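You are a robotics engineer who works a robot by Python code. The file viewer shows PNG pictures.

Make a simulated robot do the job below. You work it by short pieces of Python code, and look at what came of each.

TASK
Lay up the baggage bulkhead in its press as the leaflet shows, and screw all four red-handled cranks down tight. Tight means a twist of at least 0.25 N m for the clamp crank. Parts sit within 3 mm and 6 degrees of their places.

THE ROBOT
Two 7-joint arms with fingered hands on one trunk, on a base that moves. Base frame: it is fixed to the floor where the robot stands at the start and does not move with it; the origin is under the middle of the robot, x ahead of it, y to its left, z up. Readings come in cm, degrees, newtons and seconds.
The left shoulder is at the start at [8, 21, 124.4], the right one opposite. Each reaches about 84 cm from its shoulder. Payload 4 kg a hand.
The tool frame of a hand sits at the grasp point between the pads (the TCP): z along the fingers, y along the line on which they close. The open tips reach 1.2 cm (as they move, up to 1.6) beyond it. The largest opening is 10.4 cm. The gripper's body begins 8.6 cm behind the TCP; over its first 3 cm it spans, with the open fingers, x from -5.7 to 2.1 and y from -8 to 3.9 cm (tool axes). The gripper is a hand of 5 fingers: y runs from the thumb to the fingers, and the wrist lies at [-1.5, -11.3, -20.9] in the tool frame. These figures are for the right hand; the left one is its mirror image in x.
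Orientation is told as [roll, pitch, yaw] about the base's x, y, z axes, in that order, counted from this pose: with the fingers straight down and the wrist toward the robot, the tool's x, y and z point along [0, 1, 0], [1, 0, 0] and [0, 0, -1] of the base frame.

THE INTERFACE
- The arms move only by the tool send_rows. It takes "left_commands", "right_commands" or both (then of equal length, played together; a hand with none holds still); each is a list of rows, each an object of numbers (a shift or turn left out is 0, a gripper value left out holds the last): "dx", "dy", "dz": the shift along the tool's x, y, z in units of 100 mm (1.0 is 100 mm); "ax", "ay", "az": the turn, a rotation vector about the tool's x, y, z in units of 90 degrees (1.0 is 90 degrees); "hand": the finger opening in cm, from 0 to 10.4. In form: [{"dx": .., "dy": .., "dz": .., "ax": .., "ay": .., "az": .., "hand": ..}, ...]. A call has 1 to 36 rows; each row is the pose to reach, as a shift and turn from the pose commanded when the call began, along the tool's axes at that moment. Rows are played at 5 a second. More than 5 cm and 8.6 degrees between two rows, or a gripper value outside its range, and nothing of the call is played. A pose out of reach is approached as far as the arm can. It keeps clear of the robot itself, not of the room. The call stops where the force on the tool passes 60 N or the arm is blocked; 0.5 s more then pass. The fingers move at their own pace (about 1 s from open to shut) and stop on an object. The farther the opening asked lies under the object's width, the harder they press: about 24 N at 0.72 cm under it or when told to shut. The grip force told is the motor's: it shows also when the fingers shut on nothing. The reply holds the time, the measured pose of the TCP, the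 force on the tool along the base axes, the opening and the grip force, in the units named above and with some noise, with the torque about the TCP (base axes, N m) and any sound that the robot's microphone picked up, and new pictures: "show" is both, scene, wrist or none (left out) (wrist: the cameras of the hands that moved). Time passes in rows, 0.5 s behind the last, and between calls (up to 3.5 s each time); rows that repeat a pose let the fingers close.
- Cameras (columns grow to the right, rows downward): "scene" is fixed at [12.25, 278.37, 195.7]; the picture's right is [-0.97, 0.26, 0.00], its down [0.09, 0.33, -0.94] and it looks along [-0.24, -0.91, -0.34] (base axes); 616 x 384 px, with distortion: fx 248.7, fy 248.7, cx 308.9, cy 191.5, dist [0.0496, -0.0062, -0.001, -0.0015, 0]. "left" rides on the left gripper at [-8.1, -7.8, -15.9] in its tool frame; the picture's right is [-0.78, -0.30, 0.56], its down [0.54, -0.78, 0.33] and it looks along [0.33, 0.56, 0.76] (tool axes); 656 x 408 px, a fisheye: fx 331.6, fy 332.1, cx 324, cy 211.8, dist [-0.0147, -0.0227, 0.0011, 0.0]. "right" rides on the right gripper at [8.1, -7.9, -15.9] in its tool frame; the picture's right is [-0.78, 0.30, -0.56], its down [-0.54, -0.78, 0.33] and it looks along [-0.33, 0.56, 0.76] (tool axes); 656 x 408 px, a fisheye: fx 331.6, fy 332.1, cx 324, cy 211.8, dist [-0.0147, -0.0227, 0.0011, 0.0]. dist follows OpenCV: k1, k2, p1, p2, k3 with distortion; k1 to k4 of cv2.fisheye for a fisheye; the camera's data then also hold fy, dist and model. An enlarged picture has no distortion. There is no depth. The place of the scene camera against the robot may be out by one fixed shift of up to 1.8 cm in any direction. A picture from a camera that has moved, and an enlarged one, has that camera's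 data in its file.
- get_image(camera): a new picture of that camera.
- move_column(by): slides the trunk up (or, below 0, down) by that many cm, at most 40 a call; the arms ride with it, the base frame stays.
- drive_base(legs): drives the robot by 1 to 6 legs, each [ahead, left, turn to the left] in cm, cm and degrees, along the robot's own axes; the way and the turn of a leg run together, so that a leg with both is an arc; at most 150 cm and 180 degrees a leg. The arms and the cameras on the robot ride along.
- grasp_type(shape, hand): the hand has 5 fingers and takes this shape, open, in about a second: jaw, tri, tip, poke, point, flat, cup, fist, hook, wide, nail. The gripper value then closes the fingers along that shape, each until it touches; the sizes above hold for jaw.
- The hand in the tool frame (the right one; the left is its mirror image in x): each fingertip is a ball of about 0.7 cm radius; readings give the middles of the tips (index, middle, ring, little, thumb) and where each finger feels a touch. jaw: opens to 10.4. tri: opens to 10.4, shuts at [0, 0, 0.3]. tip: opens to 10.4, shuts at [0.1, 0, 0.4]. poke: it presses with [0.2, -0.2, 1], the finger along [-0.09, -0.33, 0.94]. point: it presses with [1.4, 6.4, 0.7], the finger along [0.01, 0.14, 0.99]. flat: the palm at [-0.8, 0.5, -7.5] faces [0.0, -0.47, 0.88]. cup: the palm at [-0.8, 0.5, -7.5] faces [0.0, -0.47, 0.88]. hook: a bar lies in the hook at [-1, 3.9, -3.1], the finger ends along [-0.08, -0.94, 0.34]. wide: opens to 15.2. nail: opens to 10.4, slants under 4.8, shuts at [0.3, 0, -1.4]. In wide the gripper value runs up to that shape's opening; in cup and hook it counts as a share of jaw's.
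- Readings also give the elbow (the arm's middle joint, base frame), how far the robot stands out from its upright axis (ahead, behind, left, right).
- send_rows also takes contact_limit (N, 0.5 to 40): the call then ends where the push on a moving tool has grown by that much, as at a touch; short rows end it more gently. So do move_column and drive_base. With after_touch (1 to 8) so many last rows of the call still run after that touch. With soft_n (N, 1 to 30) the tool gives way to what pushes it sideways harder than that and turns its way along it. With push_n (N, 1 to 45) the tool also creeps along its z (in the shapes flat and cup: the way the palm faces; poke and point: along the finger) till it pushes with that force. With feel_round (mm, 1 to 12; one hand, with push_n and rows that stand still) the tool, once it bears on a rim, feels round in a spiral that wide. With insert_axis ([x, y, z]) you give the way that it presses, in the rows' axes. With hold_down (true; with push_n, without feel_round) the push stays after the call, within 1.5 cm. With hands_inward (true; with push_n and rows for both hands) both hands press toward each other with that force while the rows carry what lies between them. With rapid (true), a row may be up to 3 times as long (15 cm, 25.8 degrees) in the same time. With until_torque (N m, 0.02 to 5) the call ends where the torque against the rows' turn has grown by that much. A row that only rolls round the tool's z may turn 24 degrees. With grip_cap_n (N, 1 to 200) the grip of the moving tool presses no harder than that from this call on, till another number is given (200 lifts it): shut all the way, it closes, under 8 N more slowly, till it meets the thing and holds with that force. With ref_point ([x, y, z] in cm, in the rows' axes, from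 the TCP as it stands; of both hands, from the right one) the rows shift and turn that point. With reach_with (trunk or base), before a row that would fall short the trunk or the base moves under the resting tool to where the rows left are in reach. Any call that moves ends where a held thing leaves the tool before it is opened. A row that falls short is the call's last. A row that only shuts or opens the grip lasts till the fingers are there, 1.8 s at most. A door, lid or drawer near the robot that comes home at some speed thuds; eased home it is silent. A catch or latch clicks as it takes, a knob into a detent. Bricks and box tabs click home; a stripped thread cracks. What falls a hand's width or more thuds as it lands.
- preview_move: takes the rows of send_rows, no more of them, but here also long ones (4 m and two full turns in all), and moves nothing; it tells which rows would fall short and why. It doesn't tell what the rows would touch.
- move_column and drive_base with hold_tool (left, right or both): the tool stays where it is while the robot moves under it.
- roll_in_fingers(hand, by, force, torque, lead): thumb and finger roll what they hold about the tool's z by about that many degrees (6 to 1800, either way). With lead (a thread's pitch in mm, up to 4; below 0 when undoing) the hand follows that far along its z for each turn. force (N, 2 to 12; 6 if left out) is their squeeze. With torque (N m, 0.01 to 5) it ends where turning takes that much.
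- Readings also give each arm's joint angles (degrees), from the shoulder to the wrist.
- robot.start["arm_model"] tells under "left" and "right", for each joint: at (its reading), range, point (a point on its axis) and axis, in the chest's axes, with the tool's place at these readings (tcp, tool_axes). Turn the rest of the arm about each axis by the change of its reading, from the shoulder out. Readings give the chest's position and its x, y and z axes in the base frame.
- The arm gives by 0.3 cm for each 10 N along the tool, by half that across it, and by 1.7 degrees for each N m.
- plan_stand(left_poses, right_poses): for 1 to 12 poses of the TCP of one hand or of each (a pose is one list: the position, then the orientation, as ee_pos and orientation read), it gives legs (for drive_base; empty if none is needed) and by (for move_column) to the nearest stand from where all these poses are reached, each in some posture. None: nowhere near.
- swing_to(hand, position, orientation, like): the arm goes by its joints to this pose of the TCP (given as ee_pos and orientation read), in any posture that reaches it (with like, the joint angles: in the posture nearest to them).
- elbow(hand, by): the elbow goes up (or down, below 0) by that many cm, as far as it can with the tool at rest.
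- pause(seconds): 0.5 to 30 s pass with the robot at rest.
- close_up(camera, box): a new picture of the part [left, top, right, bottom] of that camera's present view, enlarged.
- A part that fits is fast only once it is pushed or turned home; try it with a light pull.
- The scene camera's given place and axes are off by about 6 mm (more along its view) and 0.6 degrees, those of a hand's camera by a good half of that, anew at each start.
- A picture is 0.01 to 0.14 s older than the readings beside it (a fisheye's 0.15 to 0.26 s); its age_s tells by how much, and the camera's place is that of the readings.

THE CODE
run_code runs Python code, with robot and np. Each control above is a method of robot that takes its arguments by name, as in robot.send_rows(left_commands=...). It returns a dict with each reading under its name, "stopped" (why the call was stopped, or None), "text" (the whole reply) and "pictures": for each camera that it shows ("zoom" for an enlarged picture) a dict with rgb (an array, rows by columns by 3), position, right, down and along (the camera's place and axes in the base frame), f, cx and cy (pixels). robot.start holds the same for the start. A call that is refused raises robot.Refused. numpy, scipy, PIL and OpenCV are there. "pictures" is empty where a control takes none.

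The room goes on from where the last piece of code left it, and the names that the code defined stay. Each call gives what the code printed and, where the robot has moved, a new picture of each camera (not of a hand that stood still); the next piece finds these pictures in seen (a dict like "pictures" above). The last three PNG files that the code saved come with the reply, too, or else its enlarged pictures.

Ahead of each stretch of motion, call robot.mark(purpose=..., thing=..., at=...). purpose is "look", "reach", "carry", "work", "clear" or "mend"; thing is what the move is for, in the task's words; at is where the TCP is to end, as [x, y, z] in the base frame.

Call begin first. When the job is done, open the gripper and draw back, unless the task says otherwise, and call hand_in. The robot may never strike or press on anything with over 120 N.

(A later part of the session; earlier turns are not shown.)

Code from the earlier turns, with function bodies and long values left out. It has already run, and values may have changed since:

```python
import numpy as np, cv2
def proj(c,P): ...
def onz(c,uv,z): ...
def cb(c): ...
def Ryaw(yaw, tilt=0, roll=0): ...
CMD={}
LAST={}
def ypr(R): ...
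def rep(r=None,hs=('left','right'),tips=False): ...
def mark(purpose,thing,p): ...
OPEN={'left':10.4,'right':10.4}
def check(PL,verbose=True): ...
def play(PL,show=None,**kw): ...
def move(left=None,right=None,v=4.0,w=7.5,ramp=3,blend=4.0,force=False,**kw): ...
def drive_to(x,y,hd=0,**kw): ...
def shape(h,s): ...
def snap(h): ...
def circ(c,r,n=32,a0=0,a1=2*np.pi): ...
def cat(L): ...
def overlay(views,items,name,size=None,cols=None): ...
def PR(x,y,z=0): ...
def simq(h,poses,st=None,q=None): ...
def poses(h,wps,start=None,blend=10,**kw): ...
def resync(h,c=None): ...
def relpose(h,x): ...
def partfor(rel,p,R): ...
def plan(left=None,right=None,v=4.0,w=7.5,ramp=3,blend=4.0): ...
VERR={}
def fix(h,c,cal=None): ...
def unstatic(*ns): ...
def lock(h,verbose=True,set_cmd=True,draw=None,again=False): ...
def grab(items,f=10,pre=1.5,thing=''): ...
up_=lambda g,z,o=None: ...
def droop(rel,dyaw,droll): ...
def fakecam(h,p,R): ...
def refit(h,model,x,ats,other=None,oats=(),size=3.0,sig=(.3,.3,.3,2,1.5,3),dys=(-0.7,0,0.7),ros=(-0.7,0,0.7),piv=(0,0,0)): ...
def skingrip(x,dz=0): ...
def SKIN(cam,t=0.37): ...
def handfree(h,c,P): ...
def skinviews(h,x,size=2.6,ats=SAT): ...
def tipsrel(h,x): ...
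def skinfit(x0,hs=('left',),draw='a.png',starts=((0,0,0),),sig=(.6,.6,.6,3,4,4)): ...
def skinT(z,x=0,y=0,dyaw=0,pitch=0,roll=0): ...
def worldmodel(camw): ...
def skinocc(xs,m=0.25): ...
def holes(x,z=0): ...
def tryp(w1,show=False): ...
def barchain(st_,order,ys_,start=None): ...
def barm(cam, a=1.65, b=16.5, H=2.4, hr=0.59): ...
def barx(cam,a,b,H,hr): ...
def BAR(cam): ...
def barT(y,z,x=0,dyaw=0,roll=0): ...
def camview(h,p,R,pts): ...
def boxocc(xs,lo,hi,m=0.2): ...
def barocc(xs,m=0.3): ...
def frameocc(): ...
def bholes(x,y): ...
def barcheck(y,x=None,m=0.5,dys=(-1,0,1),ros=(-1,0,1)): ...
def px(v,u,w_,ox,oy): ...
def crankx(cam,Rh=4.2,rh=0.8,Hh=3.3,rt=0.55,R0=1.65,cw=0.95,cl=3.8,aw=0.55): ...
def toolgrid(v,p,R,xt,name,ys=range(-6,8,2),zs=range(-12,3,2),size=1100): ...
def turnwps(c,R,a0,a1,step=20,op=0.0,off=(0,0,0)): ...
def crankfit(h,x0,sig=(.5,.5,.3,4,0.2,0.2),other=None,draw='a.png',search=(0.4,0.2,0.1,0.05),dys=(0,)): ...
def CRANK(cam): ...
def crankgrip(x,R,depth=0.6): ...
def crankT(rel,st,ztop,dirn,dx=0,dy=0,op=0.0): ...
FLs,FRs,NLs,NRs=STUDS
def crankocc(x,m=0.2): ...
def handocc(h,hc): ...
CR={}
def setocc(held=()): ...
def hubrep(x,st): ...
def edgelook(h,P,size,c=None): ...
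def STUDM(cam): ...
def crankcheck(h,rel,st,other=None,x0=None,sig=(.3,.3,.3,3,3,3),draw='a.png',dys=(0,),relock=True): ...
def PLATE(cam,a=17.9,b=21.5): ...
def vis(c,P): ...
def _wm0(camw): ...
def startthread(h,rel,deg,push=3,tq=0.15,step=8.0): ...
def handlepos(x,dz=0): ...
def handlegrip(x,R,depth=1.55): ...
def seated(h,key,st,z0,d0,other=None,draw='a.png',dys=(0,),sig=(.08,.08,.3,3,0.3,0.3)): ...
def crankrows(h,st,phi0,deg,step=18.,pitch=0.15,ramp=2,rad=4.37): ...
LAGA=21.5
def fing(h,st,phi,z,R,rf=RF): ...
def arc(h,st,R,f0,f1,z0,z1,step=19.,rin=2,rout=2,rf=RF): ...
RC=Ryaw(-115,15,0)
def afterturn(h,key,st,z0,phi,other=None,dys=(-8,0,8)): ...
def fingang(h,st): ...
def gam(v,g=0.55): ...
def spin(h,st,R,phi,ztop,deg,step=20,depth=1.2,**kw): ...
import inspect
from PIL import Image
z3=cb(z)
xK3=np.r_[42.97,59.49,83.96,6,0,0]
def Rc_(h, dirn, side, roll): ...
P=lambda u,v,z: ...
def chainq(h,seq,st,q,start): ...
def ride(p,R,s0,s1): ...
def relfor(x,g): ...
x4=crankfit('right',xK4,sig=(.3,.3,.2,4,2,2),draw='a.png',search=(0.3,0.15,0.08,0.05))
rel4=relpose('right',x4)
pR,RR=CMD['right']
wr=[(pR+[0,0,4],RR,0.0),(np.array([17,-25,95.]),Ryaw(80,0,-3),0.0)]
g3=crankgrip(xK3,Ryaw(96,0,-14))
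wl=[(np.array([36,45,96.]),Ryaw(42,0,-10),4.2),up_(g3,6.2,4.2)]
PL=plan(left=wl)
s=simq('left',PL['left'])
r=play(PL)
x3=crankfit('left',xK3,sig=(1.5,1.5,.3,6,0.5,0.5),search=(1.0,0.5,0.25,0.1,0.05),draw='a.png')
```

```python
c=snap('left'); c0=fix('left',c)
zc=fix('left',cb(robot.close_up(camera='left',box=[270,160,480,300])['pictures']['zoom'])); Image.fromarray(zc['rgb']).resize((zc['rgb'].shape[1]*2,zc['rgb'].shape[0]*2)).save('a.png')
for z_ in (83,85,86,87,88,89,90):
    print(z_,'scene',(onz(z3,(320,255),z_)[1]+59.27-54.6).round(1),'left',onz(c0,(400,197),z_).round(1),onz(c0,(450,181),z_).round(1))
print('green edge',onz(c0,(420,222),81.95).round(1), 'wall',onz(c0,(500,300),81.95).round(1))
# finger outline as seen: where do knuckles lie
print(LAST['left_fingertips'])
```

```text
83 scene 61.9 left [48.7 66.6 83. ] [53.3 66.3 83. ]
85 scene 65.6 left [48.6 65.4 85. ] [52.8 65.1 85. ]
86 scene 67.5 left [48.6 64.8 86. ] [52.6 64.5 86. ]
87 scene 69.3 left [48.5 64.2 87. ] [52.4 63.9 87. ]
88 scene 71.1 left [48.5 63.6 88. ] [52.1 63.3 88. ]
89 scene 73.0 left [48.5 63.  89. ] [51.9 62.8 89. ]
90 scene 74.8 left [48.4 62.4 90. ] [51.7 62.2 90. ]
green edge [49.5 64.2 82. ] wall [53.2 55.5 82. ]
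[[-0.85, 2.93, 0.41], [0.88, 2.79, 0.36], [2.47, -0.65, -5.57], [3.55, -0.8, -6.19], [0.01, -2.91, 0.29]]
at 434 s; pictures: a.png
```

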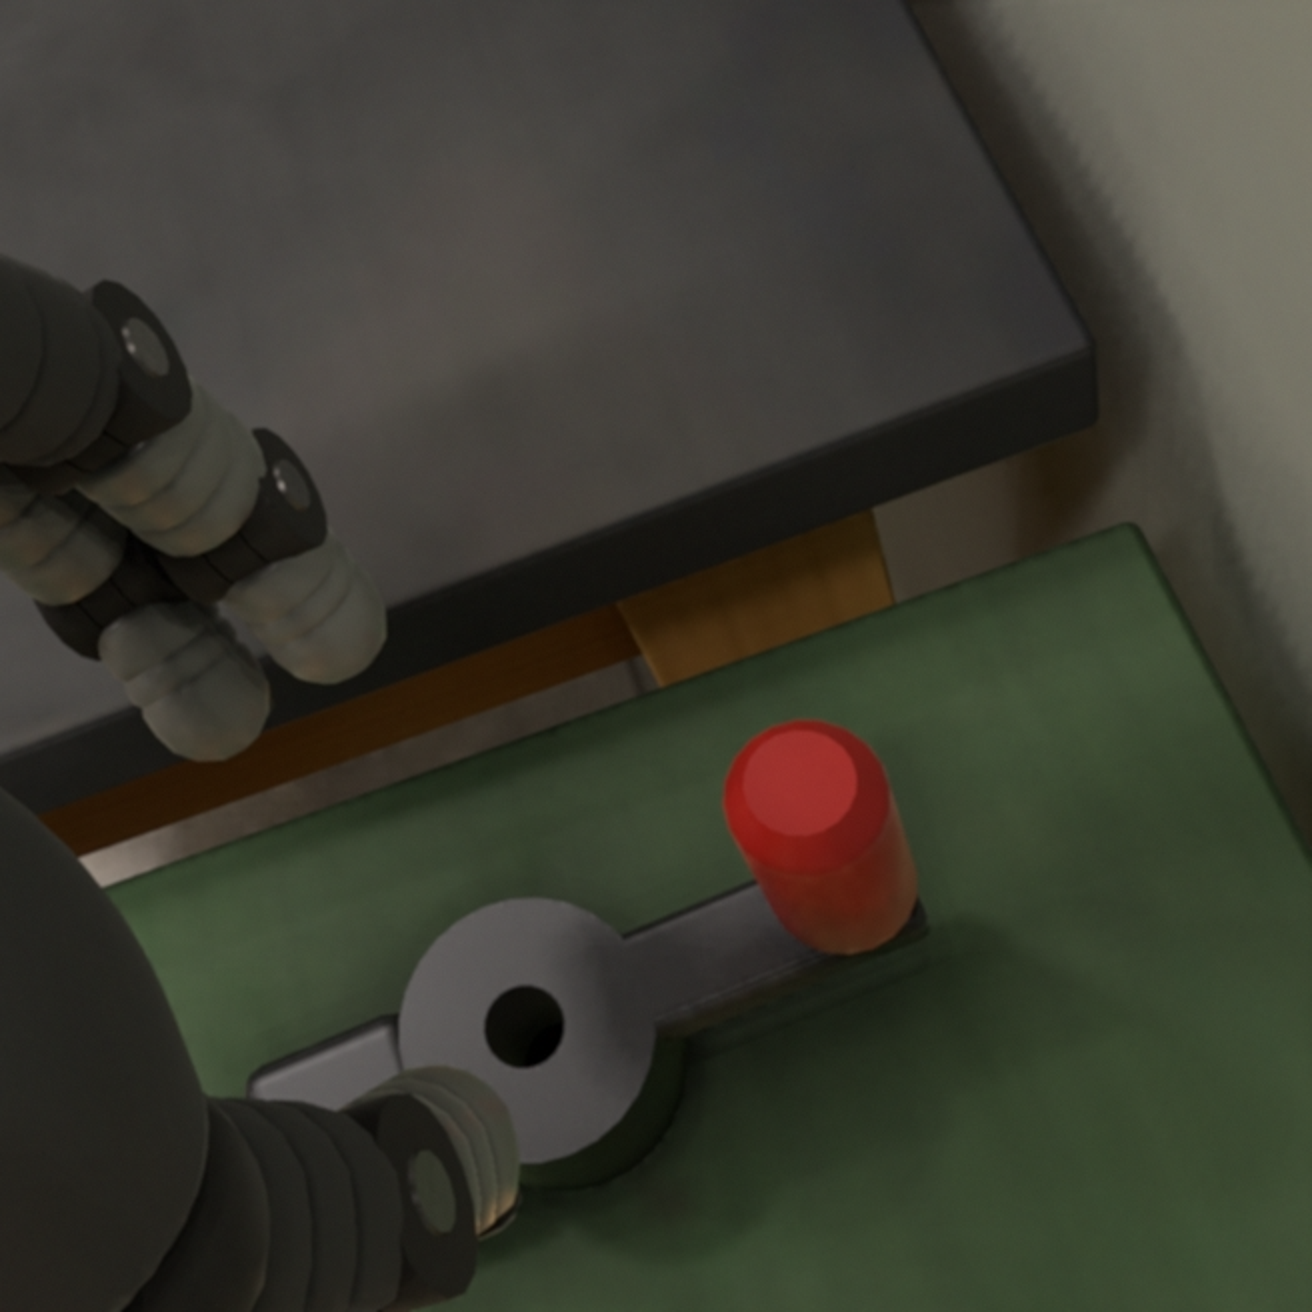

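```python
xK3=np.r_[x3[:2],84.0,x3[3],0,0]
g3=crankgrip(xK3,Ryaw(x3[3]+90,0,-13)); print(CMD['left'][0].round(2),g3[0].round(2))
s=simq('left',poses('left',[up_(g3,0,4.2)],start=CMD['left'],blend=3)); print(s[:,3].min(),s[:,4].max())
unstatic('K3')
r=grab({'left':g3},f=14,thing='crank')
VERR.pop('left',None); resync('left')
x3=crankfit('left',xK3,sig=(.3,.3,.2,4,2,2),draw='a.png',search=(0.4,0.2,0.1,0.05)); print(tipsrel('left',x3))
```

```text
[42.79 59.56 90.22] [43.12 59.32 83.72]
29.31818769979014 0.0002994413505068988
  > right_touch: [[0.72, 1.42, 0.34], [-0.68, 1.44, 0.31], -, -, [0.0, -1.64, 0.28]]
  > left joints allow a turn about the tool's z of: [100.0, -20.0]
t 436.9 stand [-25.34  17.88 -15.   128.14]
left p [43.25 59.49 83.72] ypr [ 93.8  -0.1 -13.5] | meas-cmd [ 0.13  0.17 -0.  ] [-0.1 -0.5  0.2]
    F [ 0.2 -1.  -0.7] T [0.02 0.01 0.01] open 4.22 grip 0.1 tri elbow [  8.  51. 112.] q [ 46.  58. -72.  33.  16. -69. 115.]
  > left_mean force: [0.3, 0.14, 0.41]
  > left_touch: [[-0.84, 1.52, 0.36], [0.74, 1.56, 0.39], -, -, [0.04, -1.63, 0.31]]
  > right_mean force: [-0.03, 0.09, -1.49]
  > right_touch: [[0.71, 1.29, 0.31], [-0.67, 1.33, 0.32], -, -, [0.03, -1.77, 0.36]]
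  > left joints allow a turn about the tool's z of: [100.0, -20.0]
t 438.4 stand [-25.34  17.88 -15.   128.14]
left p [43.26 59.46 83.69] ypr [ 93.8  -0.1 -13.5] | meas-cmd [ 0.14  0.15 -0.03] [-0.1 -0.5  0.2]
    F [-0.5  0.2  0.1] T [-0.03 -0.01 -0.03] open 2.67 grip 13.7 tri elbow [  8.  51. 112.] q [ 46.  58. -72.  33.  16. -69. 115.]
    tips [[-0.86, 1.87, 0.4], [0.8, 2.07, 0.33], [2.53, -0.71, -6.1], [3.6, -0.79, -6.7], [0.01, -2.17, 0.26]]
left cam-cmd [ 0.18  0.06 -0.03] [-0.1  -0.5   0.26] cam-meas [ 0.04 -0.09  0.  ]
crank [43.38 59.37 84.06  2.35  0.51 -1.01] [(63, 106), (64, 67)]
[[ 0.81  1.91 -0.52]
 [-0.82  2.07 -0.85]
 [ 0.04 -2.15 -0.65]]
at 438 s; pictures: scene, left, a.png
```

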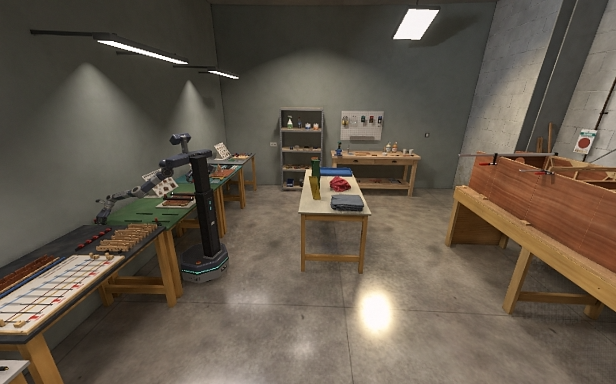

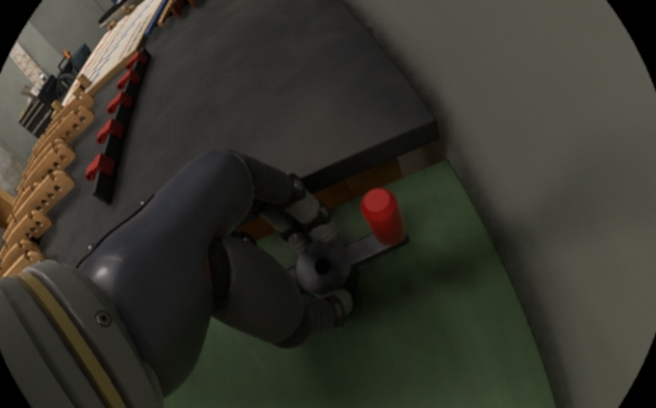

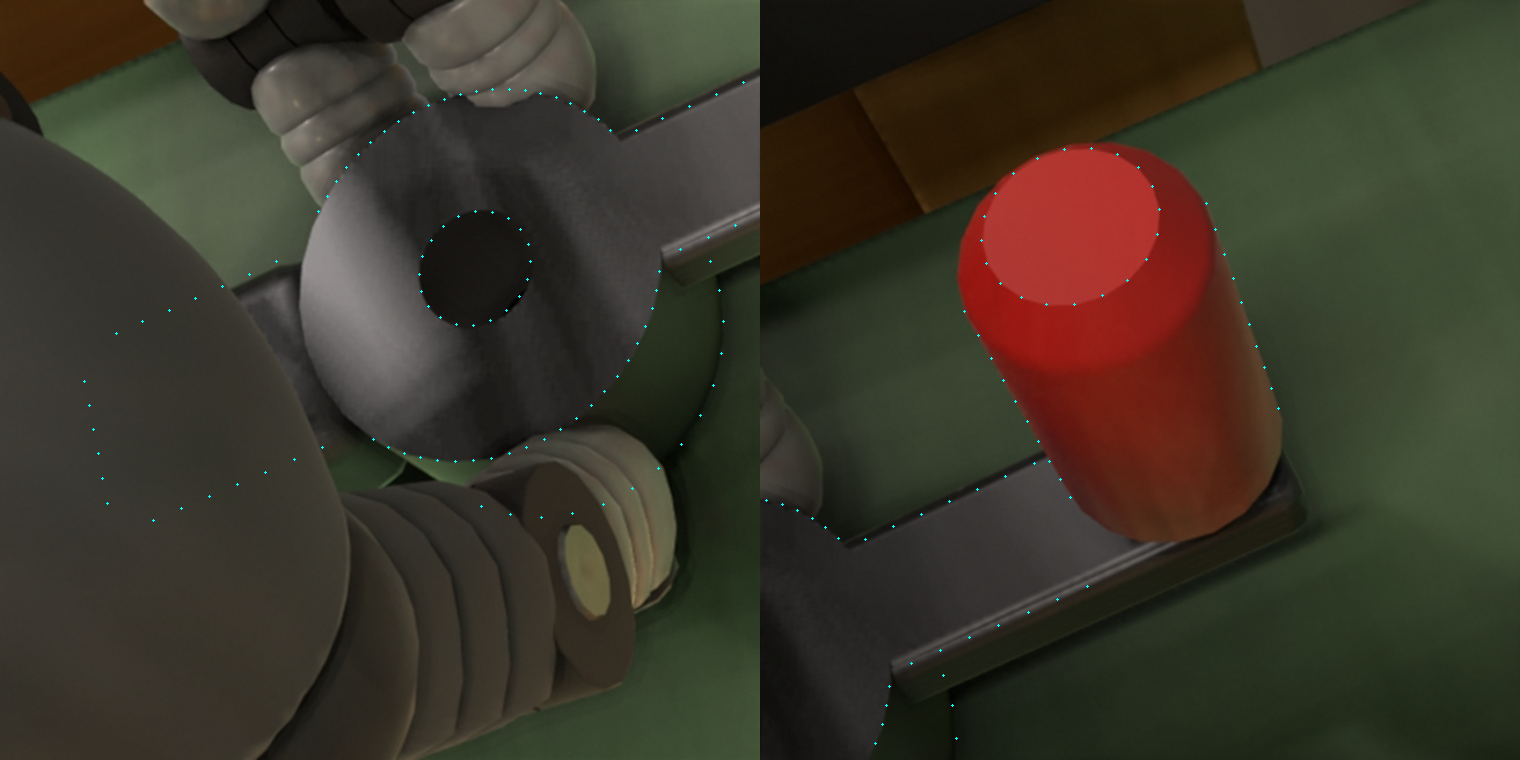

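```python
x3[4:]=0; rel3=relpose('left',x3)
pL,RL=CMD['left']; T=crankT(rel3,FRs,10.3,-90)
wl=[(pL+[-0.3,-0.8,4.5],RL,0.0),(np.array([35,40,93.]),Ryaw(55,0,-13),0.0),(np.array([24,6,96.]),Ryaw(12,0,-13),0.0),up_(T,1.0,0),T]
PL=plan(left=wl); s=simq('left',PL['left']); print(len(s),s[:,3].min().round(),s[:,4].max().round(2),s[-1].round()); assert check(PL) and s[:,3].min()>5
print(np.array([p[0] for p in PL['left']]).round(1)[-12:])
mark('carry','crank',T[0]); r=play(PL); rep(r,('left',))
VERR.pop('left',None); resync('left'); VERR.pop('right',None)
x=crankcheck('left',rel3,FRs,other='right')
```

```text
24 21.0 0.0 [ 11.  28. 111.  24.   0. -10.  55. -80.  82.  16. -91. 107.]
[[28.4 19.6 94.8]
 [27.2 16.  95.1]
 [26.  12.3 95.4]
 [24.8  8.7 95.8]
 [23.2  5.2 95.8]
 [21.   2.  95.6]
 [18.7 -1.  95.3]
 [16.4 -4.1 95. ]
 [14.9 -6.1 94.7]
 [14.1 -7.1 94.3]
 [14.1 -7.1 93.8]
 [14.1 -7.1 93.7]]
  > left_touch: [[-0.76, 1.49, 0.25], [0.68, 1.62, 0.4], -, -, [-0.04, -1.55, 0.37]]
  > right_touch: [[0.71, 1.3, 0.3], [-0.7, 1.35, 0.27], -, -, [-0.02, -1.83, 0.32]]
  > left joints allow a turn about the tool's z of: [100.0, -100.0]
t 444.0 stand [-25.34  17.88 -15.   128.2 ]
left p [13.94 -6.88 93.63] ypr [  1.3  -0.5 -13.2] | meas-cmd [-0.18  0.26 -0.06] [ 0.3  0.4 -0.2]
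    F [ 0.4 -0.3 -1.3] T [ 0.   -0.01  0.01] open 2.59 grip 14.1 tri elbow [ 11.  28. 111.] q [ -9.  56. -82.  83.  17. -91. 109.]
left cam-cmd [-0.19 -0.03 -0.04] [ 0.35  0.53 -0.18] cam-meas [-0.01 -0.29  0.02]
lock left [(66, 78), (7, 16), (14, 14), (10, 10), (5, 6)] err [ 0.07 -0.05 -0.11 -0.06  0.07 -0.04]
   actual-cmd [-0.04  0.07  0.04] [-0.04 -0.1   0.09]
crank [ 13.94  -7.23  93.91 -88.91   2.54  -0.87] [(70, 110), (109, 152)]
hub bottom - stud [-0.2   0.08  8.16] axis tilt xy [ 0.9 -2.5] dir -88.9
at 444 s; pictures: scene, left, a.png
```

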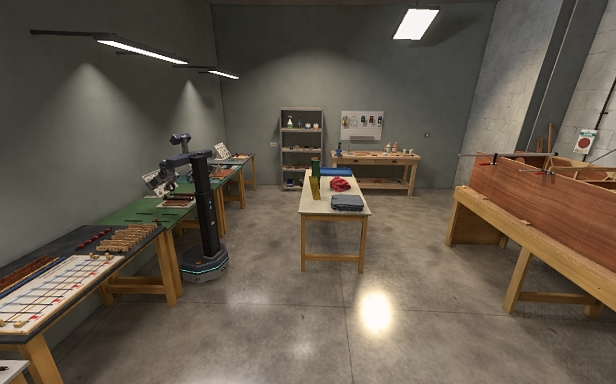

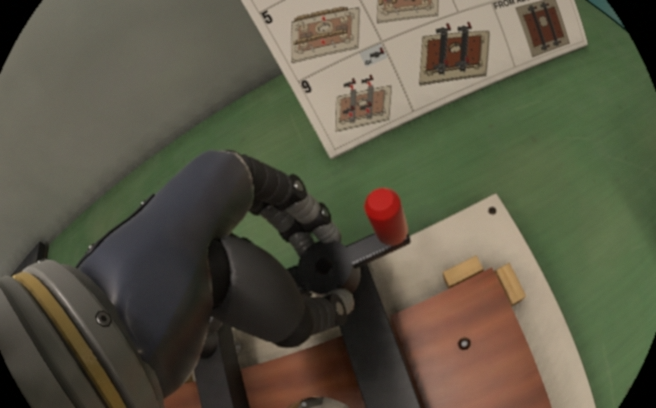

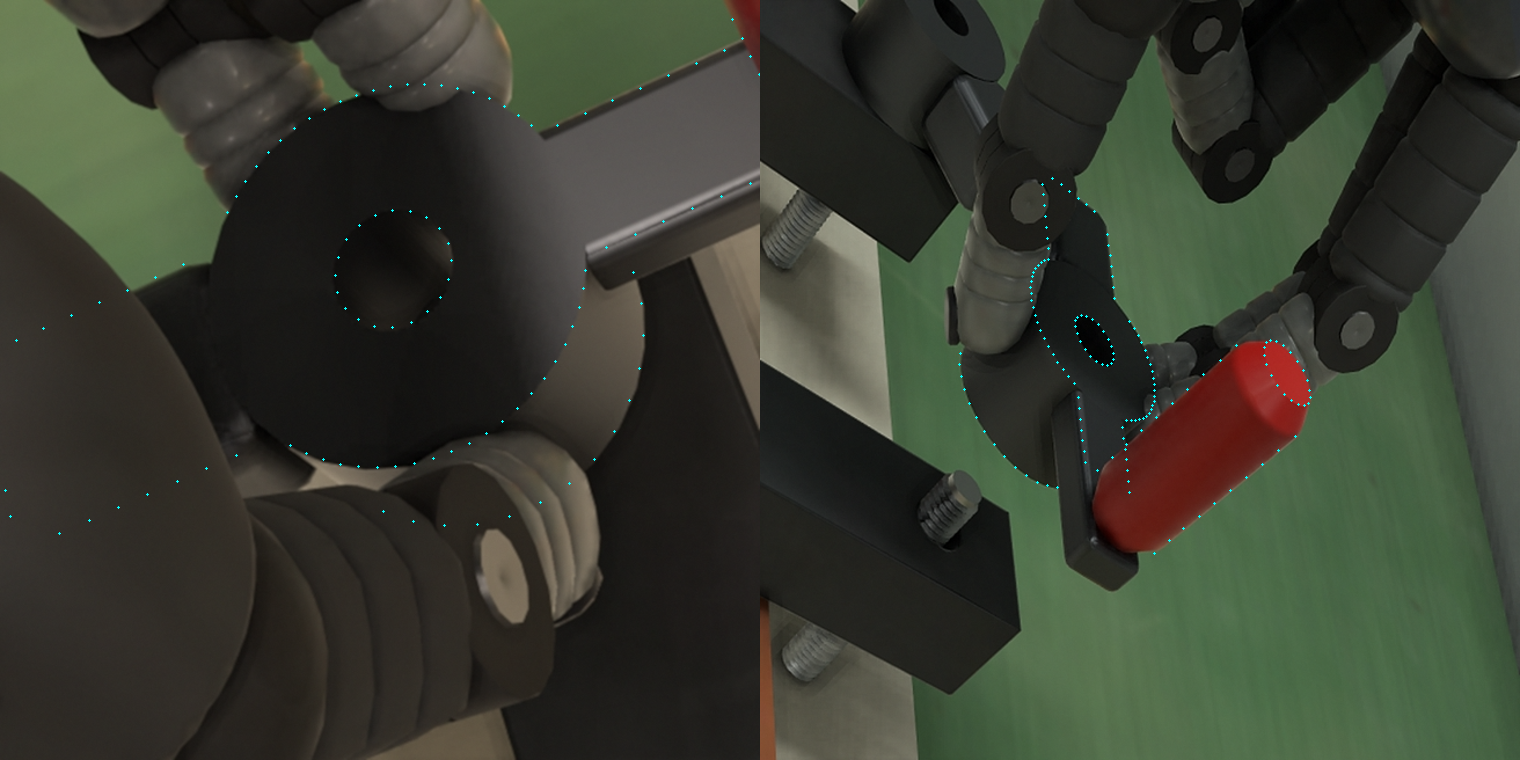

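```python
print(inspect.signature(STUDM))
v=edgelook('right',PR(*FRs,6),2.5)
try:
    M=STUDM(FRs)
except Exception as e: print(e)
overlay([v],[(cat([circ((0,0,0),0.33),circ((0,0,-0.12),0.45)]) if False else CRANK,x)],'a.png') if False else None
im=Image.fromarray(v['rgb']); from PIL import ImageDraw
d=ImageDraw.Draw(im)
for z_,r_ in((6.05,0.38),(5.1,0.45)):
    for a in np.radians(np.arange(0,360,15)):
        u=proj(v,PR(FRs[0]+r_*np.cos(a),FRs[1]+r_*np.sin(a),z_)); d.ellipse([u[0]-1,u[1]-1,u[0]+1,u[1]+1],fill=(0,255,255))
im.save('a.png')
```

```text
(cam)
at 444 s; pictures: a.png
```

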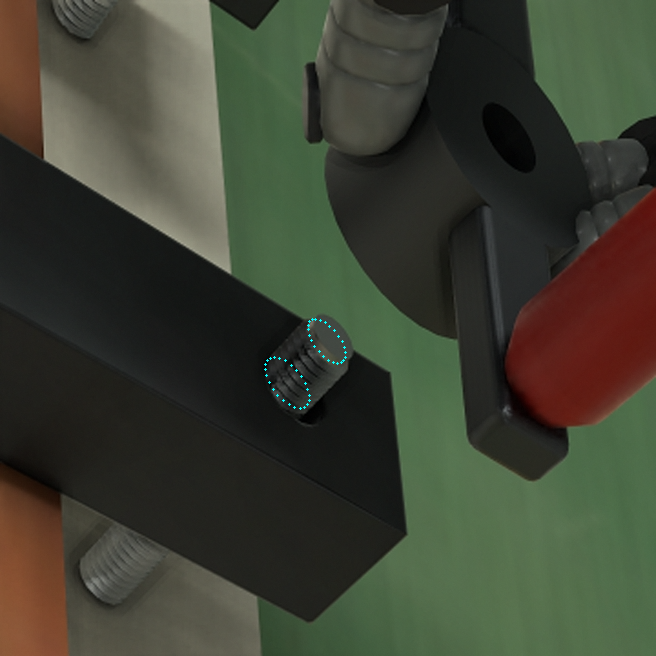

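```python
rel3=relpose('left',x)
def lower_on(h,rel,st,d,z0,lim=3):
    wps=[crankT(rel,st,z,d) for z in np.r_[z0-0.5,z0-1.1,np.arange(8.6,7.15,-0.2)]]
    PL={h:wps}; s=simq(h,wps); assert s[:,3].min()>5 and check(PL)
    mark('carry','crank',wps[-1][0]); r=play(PL,contact_limit=lim); rep(r,(h,),True); return r
r=lower_on('left',rel3,FRs,-89,10.16)
VERR.pop('left',None); resync('left')
x=crankcheck('left',rel3,FRs,other='right')
```

```text
STOPPED: stopped in row 10 (left hand): the force on the tool changed by as much as was asked; the commanded pose now lies on the row's line, as far along as the tool got
  > left_touch: [[-0.77, 1.53, 0.35], [0.64, 1.59, 0.42], -, -, [-0.18, -1.61, 0.22]]
  > right_touch: [[0.55, 1.4, 0.35], [-0.66, 1.31, 0.28], -, -, [-0.12, -1.74, 0.27]]
  > left joints allow a turn about the tool's z of: [360.0, -100.0]
  > stopped in row 10 (left hand): the force on the tool changed by as much as was asked; the commanded pose now lies on the row's line, as far along as the tool got
t 446.6 stand [-25.34  17.88 -15.   128.2 ]
left p [14.28 -7.11 91.13] ypr [  1.2   0.4 -15.6] | meas-cmd [0. 0. 0.] [0. 0. 0.]
    F [ 1.7 -2.1 -0.4] T [-0.01 -0.04  0.04] open 2.66 grip 13.7 tri elbow [ 11.  29. 110.] q [ -8.  53. -84.  82.  12. -86. 111.]
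    tips [[-0.86, 1.87, 0.4], [0.8, 2.07, 0.33], [2.55, -0.37, -6.52], [3.71, -0.58, -7.02], [-0.07, -2.1, 0.32]]
left cam-cmd [-0.2   0.13 -0.1 ] [0.07 0.15 0.05] cam-meas [-0.2   0.13 -0.1 ]
lock left [(59, 69), (10, 18), (14, 15), (13, 13)] err [ 0.15  0.14 -0.3  -0.05 -0.01 -0.08]
   actual-cmd [ 0.   -0.05  0.08] [-0.32 -0.12  0.13]
crank [ 14.09  -7.21  91.46 -88.29   0.23  -0.25] [(66, 108), (89, 152)]
hub bottom - stud [-0.03  0.02  5.7 ] axis tilt xy [ 0.3 -0.2] dir -88.3
at 447 s; pictures: scene, left, a.png
```

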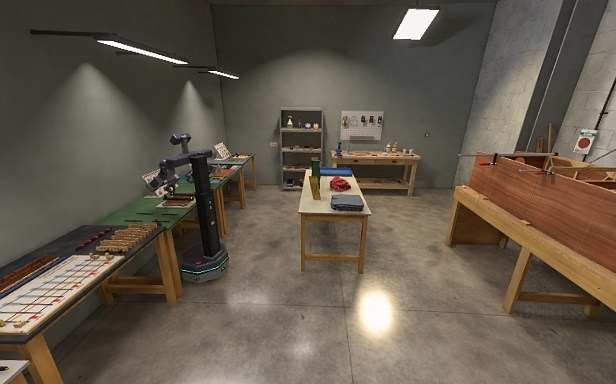

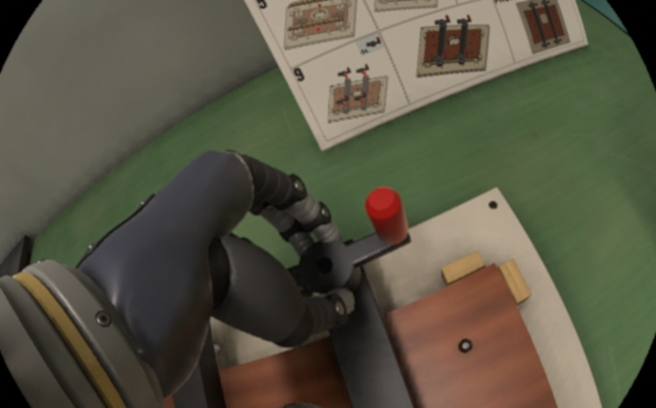

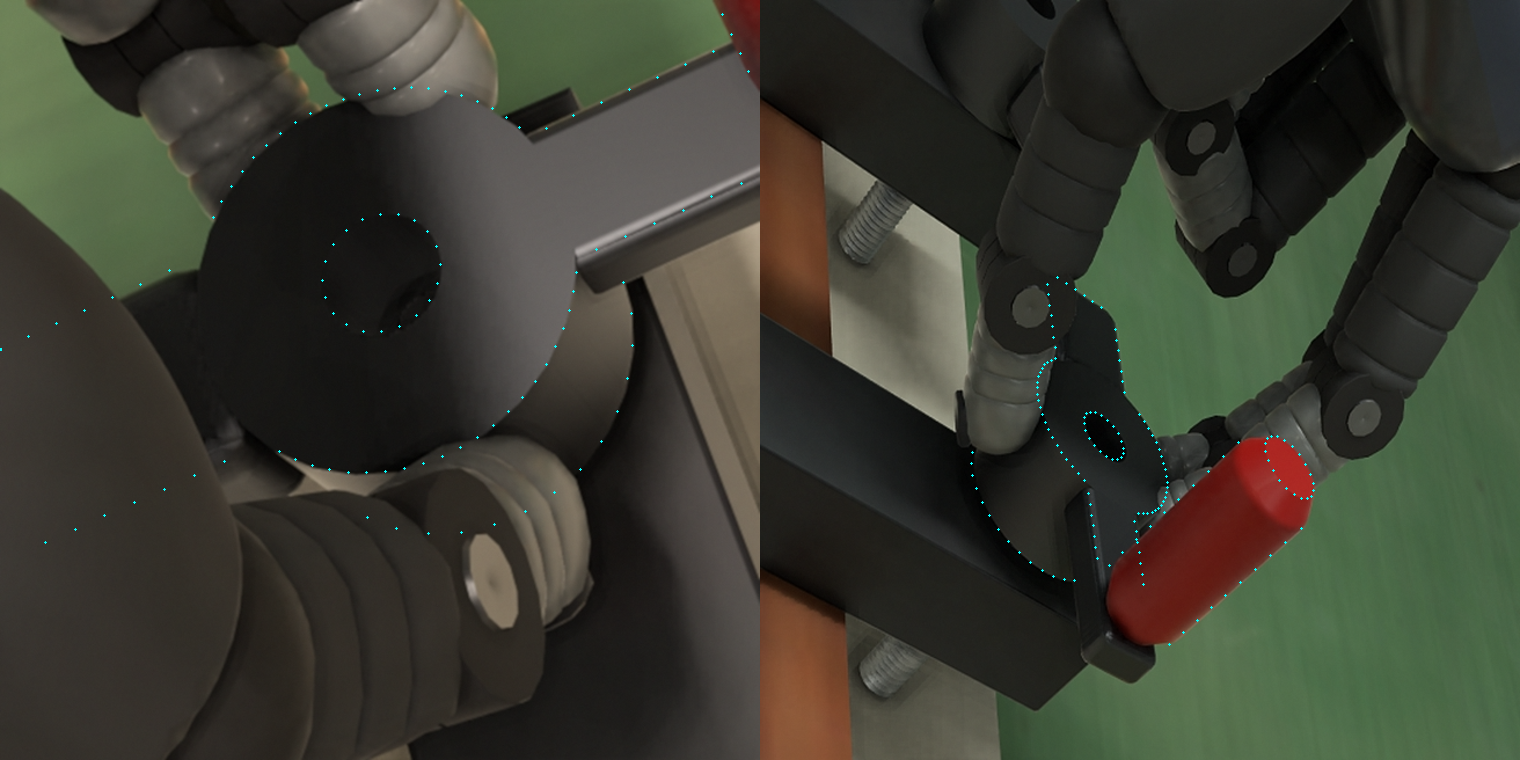

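```python
rel3=relpose('left',x)
r=startthread('left',rel3,128)
VERR.pop('left',None); resync('left')
x=crankcheck('left',rel3,FRs,other='right')
```

```text
min margin 24.0 err 0.0
  > left_touch: [[-0.79, 1.39, 0.27], [0.58, 1.52, 0.48], -, -, [-0.11, -1.67, 0.3]]
  > right_touch: [[0.65, 1.44, 0.32], [-0.67, 1.25, 0.27], -, -, [-0.01, -1.82, 0.29]]
  > left joints allow a turn about the tool's z of: [10.0, -170.0]
t 450.4 stand [-25.34  17.88 -15.   128.2 ]
left p [14.31 -7.22 91.08] ypr [-126.8    0.4  -15.9] | meas-cmd [ 0.08  0.1  -0.03] [-0.   0.1 -0.2]
    F [1.  1.4 1.1] T [ 0.02 -0.03  0.01] open 2.67 grip 14.1 tri elbow [ 13.  24. 117.] q [-15.  68. -76.  28. 108. -79. -72.]
    tips [[-0.86, 1.87, 0.4], [0.95, 1.98, 0.38], [2.55, -0.37, -6.52], [3.71, -0.58, -7.02], [-0.07, -2.24, 0.36]]
left cam-cmd [ 0.04 -0.17 -0.12] [ 0.03  0.05 -0.19] cam-meas [-0.03 -0.26 -0.09]
lock left [(50, 87), (12, 40), (21, 34), (16, 16), (18, 20), (13, 16)] err [-0.33 -0.51 -0.55  0.2  -0.18 -0.15]
   actual-cmd [-0.05  0.11  0.16] [-0.09 -0.16  0.8 ]
crank [ 14.15  -7.22  91.4  147.17   0.15   0.14] [(76, 109), (79, 152)]
hub bottom - stud [ 0.04 -0.01  5.65] axis tilt xy [-0.1  0.2] dir 147.2
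at 450 s; pictures: scene, left, a.png
```

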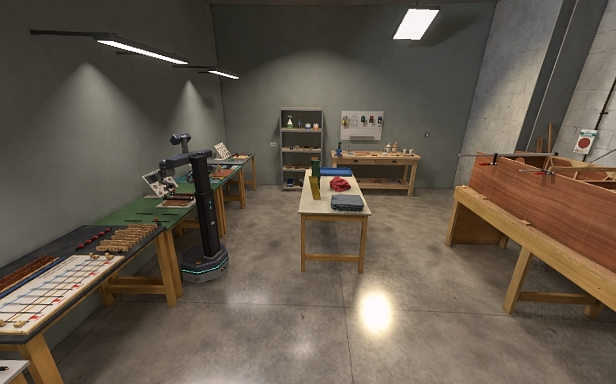

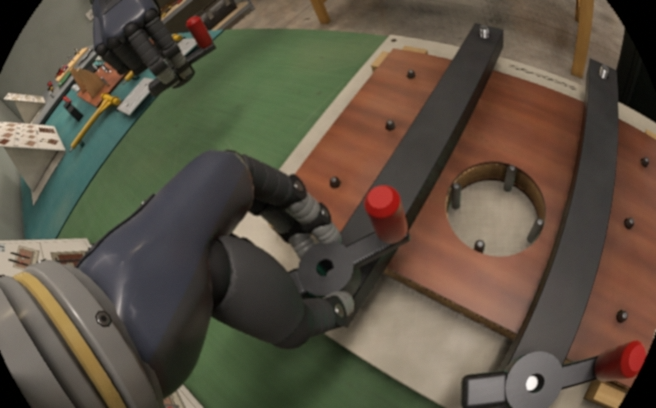

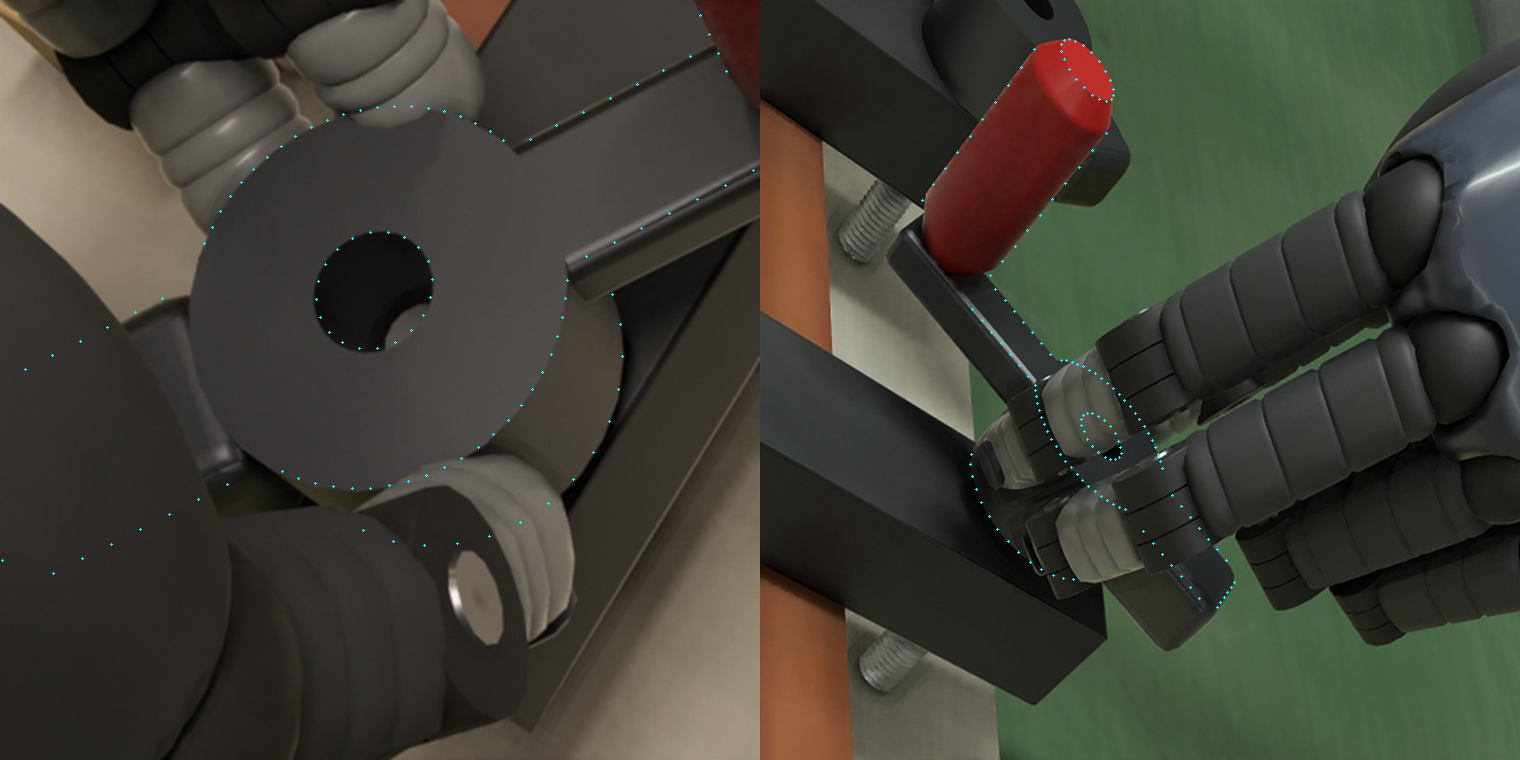

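```python
def pullcheck(h,d=0.35):
    p,R=CMD[h]; wps=[(p+[0,0,d*0.5],R,0.0),(p+[0,0,d],R,0.0),(p+[0,0,d],R,0.0),(p+[0,0,d],R,0.0)]
    mark('work','crank',wps[-1][0]); r=play({h:wps}); rep(r,(h,)); return r
r=pullcheck('left')
```

```text
> left_mean force: [2.14, 1.28, -6.31]
  > left_touch: [[-0.69, 1.41, 0.32], [0.59, 1.46, 0.44], -, -, [-0.14, -1.65, 0.28]]
  > right_mean force: [-0.03, -0.08, -1.18]
  > right_touch: [[0.64, 1.42, 0.42], [-0.74, 1.25, 0.36], -, -, [-0.04, -1.79, 0.28]]
  > left joints allow a turn about the tool's z of: [10.0, -170.0]
t 451.3 stand [-25.34  17.88 -15.   128.31]
left p [14.29 -7.17 91.21] ypr [-126.5    0.1  -15.8] | meas-cmd [ 0.07  0.2  -0.29] [ 0.2 -0.1 -0.5]
    F [ 0.3  1.9 -6.5] T [-0.04 -0.04  0.04] open 2.63 grip 13.6 tri elbow [ 13.  24. 117.] q [-15.  68. -76.  30. 108. -79. -71.]
at 451 s; pictures: scene
```

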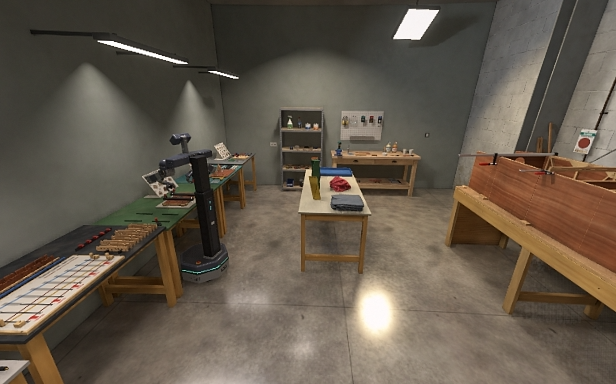

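```python
CR['FR']=np.r_[PR(*FRs,7.65),147.2,0,0]
pL,RL=CMD['left']
for yaw in (-115,-100,-85,-70):
    R_=Ryaw(yaw,15,0); top=fing('left',FRs,180,13.6,R_); 
    ps=poses('left',[(pL+[0,0,3],RL,4.4),(top[0],R_,4.4),(top[0]-[0,0,3.1],R_,0)],start=CMD['left'],blend=2)
    s=simq('left',ps); rows=arc('left',FRs,R_,180,-180,10.5,10.35,step=20); s2=simq('left',rows,q=np.radians(s[-1,5:]))
    print(yaw,s[:,3].min().round(),s2[:,3].min().round(),s2[:,4].max().round(2),'joint swing',np.ptp(s2[:,5:],axis=0).round(),'elbow z',s2[:,2].min().round())
```

```text
-115 26.0 49.0 0.0 joint swing [20.  6. 10. 27. 11. 10. 17.] elbow z 111.0
-100 26.0 54.0 0.0 joint swing [19.  4. 11. 23. 18.  9. 23.] elbow z 112.0
-85 26.0 47.0 0.0 joint swing [19. 10.  5. 21. 30.  9. 28.] elbow z 112.0
-70 26.0 46.0 0.0 joint swing [20. 10.  8. 20. 18. 13. 13.] elbow z 110.0
at 451 s; pictures: none, as the robot has not moved
```

```python
def letgo_rise(h,st,phi,R_,zt=13.9):
    p,R=CMD[h]; top=fing(h,st,phi+33,zt,R_); z0=p[2]-0.3
    first=[(p-[0,0,0.3],R,0.0),(p-[0,0,0.3],R,3.0),(p-[0,0,0.3],R,3.7),(p-[0,0,0.3],R,4.3)]
    return first,top
pL,RL=CMD['left']; first,top=letgo_rise('left',FRs,147.2,RC)
mark('clear','crank',top[0]); r=play({'left':first}); rep(r,('left',),True)
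pL,RL=CMD['left']
r=move(left=[(pL+[0,0,4.8],RL,4.3),(top[0],RC,4.3)]); 
mark('reach','crank',top[0]); shape('left','poke')
VERR.pop('left',None); resync('left')
x=afterturn('left','FR',FRs,7.65,147.2,other='right',dys=(0,))
```

```text
> left_mean force: [0.3, 0.36, -0.23]
  > right_mean force: [0.23, 0.05, -1.53]
  > right_touch: [[0.62, 1.36, 0.38], [-0.75, 1.36, 0.34], -, -, [0.0, -1.77, 0.32]]
  > left joints allow a turn about the tool's z of: [10.0, -170.0]
t 453.2 stand [-25.34  17.88 -15.   128.22]
left p [14.4  -7.14 91.1 ] ypr [-126.5    0.2  -15.8] | meas-cmd [ 0.17  0.24 -0.1 ] [ 0.2 -0.  -0.5]
    F [-0.3  0.2 -0.1] T [0.01 0.01 0.01] open 4.3 grip 0.0 tri elbow [ 13.  24. 117.] q [-15.  68. -76.  29. 108. -79. -72.]
    tips [[-0.8, 2.81, 0.38], [0.91, 2.85, 0.38], [2.48, -0.81, -5.79], [3.63, -0.79, -6.33], [-0.01, -2.99, 0.35]]
  > right_touch: [[0.61, 1.4, 0.46], [-0.7, 1.35, 0.29], -, -, [0.02, -1.84, 0.35]]
  > left joints allow a turn about the tool's z of: [130.0, -200.0]
t 455.1 stand [-25.34  17.88 -15.   128.12]
left p [10.06 -7.3  97.8 ] ypr [-115.7   14.9    0.2] | meas-cmd [ 0.16  0.04 -0.15] [ 0.  -0.2 -0.6]
    F [-0.3  0.3  0.1] T [-0.02 -0.01 -0.01] open 4.36 grip 0.1 tri elbow [ 14.  37. 113.] q [ 12.  60. -81.  79.  96. -53. -49.]
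  > right_touch: [[0.58, 1.42, 0.36], [-0.7, 1.41, 0.27], -, -, [-0.03, -1.84, 0.38]]
t 456.7 stand [-25.34  17.88 -15.   128.12]
left p [10.06 -7.29 97.78] ypr [-115.7   14.9    0.1] | meas-cmd [ 0.16  0.05 -0.17] [ 0.  -0.1 -0.7]
    F [-0.2 -0.2  0.8] T [ 0.02  0.01 -0.03] open 0.0 grip 0.0 poke elbow [ 14.  37. 113.] q [ 12.  60. -81.  79.  96. -53. -49.]
    tips [[-0.24, 0.75, 0.49], [0.98, -0.29, -4.42], [2.5, -0.77, -5.31], [3.93, -0.79, -5.38], [-1.03, 0.07, -3.8]]
left cam-cmd [ 0.02  0.02 -0.01] [-0.05 -0.17 -0.82] cam-meas [-0.14 -0.04  0.16]
lock left [(44, 84), (23, 56), (34, 37), (12, 12), (12, 12), (10, 12)] err [ 0.02 -0.28  0.15  0.25 -0.02  0.1 ]
   actual-cmd [-0.12 -0.02 -0.14] [-0.23 -0.21  0.04]
crank [ 14.1   -7.21  91.4  146.29  -0.25  -0.12] [(98, 152), (110, 152)]
hub bottom - stud [-0.01  0.02  5.65] axis tilt xy [ 0.1 -0.2] dir 146.3
at 457 s; pictures: scene, left, a.png
```

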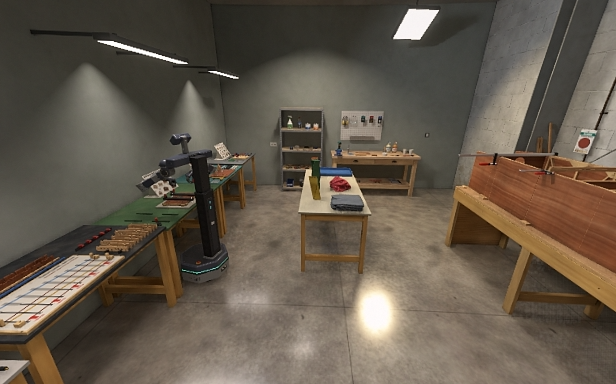

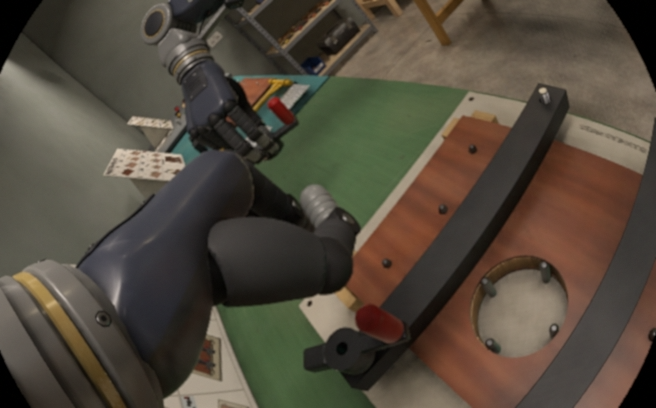

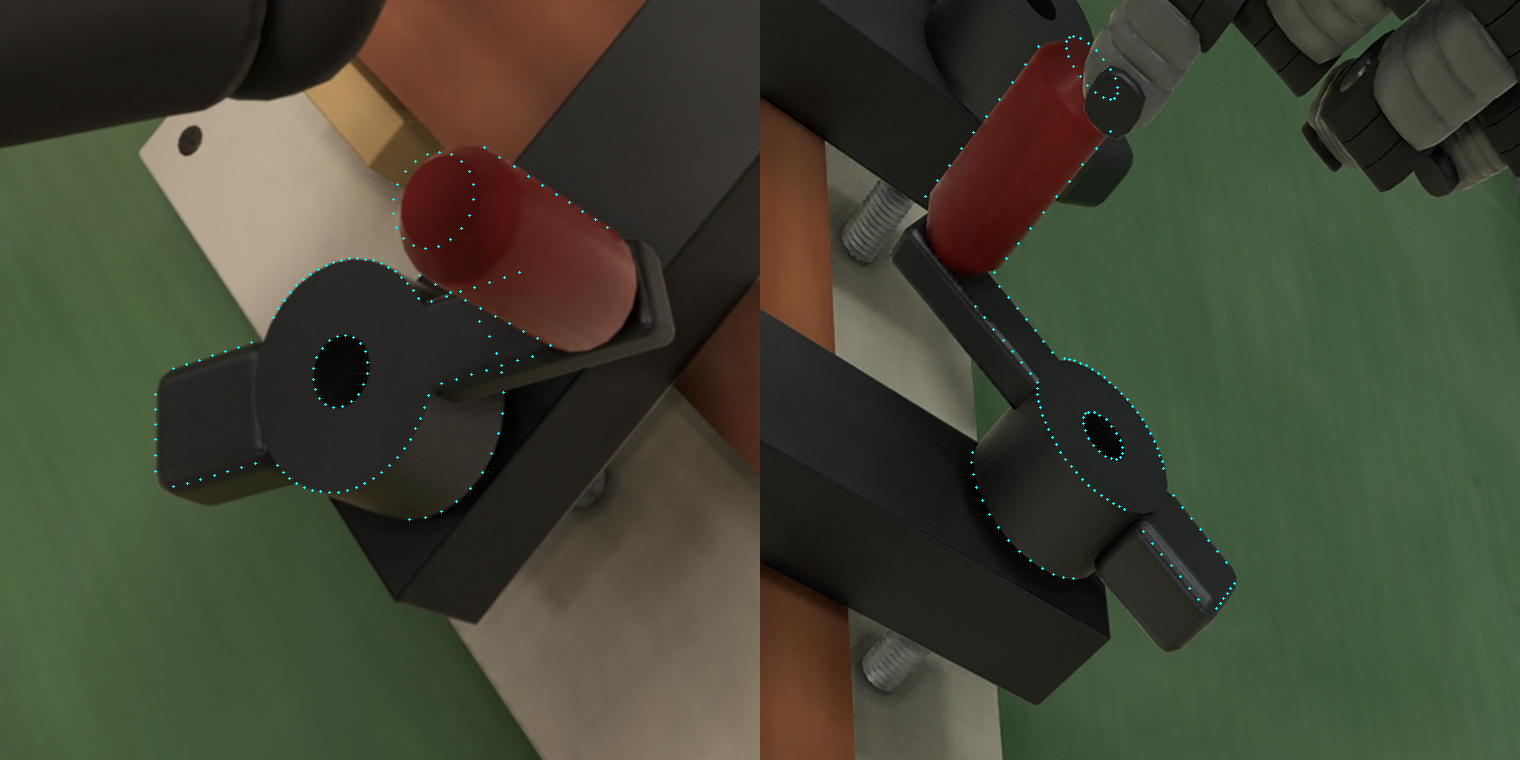

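```python
def dropspin(h,st,R,phi,ztop,deg,step=20,depth=1.2):
    f0,r0,z0=fingang(h,st); f0=phi+((f0-phi+180)%360-180); zt=ztop+4.0-depth
    drop=[fing(h,st,phi+33,z0+(zt-z0)*t,R) for t in (0.25,0.65,0.92)]
    rows=drop+arc(h,st,R,phi+33,phi+LAGA-deg,zt,zt-0.15*deg/360,step=step,rin=3,rout=2)
    s=simq(h,rows); print(len(rows)); assert len(rows)<=36 and s[:,3].min()>3 and s[:,4].max()<0.1 and check({h:rows})
    mark('work','crank',rows[-1][0]); r=play({h:rows}); rep(r,(h,),True); return r
r=dropspin('left',FRs,RC,146.3,7.65,600)
VERR.pop('left',None); resync('left')
x=afterturn('left','FR',FRs,7.4,146.3-600+720,other='right'); print(fingang('left',FRs))
```

```text
36
  > left_touch: [[-0.88, 0.77, -0.4], -, -, -, -]
  > right_touch: [[0.61, 1.48, 0.38], [-0.65, 1.36, 0.19], -, -, [-0.04, -1.81, 0.32]]
  > left joints allow a turn about the tool's z of: [40.0, -30.0]
t 464.4 stand [-25.34  17.88 -15.   128.28]
left p [ 15.99 -11.44  94.19] ypr [-115.    15.    -0.3] | meas-cmd [ 0.35  0.08 -0.06] [ 0.1  0.3 -0.1]
    F [ 0.1  0.  -0.1] T [-0.01  0.02  0.02] open 0.0 grip 0.0 poke elbow [ 13.  31. 113.] q [ -0.  62. -75.  53. 105. -55. -66.]
    tips [[-0.26, 0.22, 0.41], [0.88, -0.24, -4.67], [2.54, -0.73, -5.57], [3.69, -0.77, -6.15], [-0.67, -0.3, -4.15]]
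left cam-cmd [ 0.23 -0.11 -0.04] [0.18 0.26 0.01] cam-meas [-0.12 -0.19  0.02]
lock left [(50, 82), (43, 52), (23, 44), (10, 16), (12, 12), (9, 12)] err [ 0.03  0.02  0.01  0.1   0.01 -0.09]
   actual-cmd [-0.07  0.12 -0.01] [-0.01  0.01 -0.03]
crank [ 14.12  -7.2   91.15 267.03   0.21  -0.09] [(113, 152), (99, 152)]
hub bottom - stud [0.01 0.03 5.4 ] axis tilt xy [ 0.1 -0.2] dir 267.0
(np.float64(-70.17943765049073), np.float64(4.436930165695684), np.float64(10.146134026770284))
at 464 s; pictures: scene, left, a.png
```

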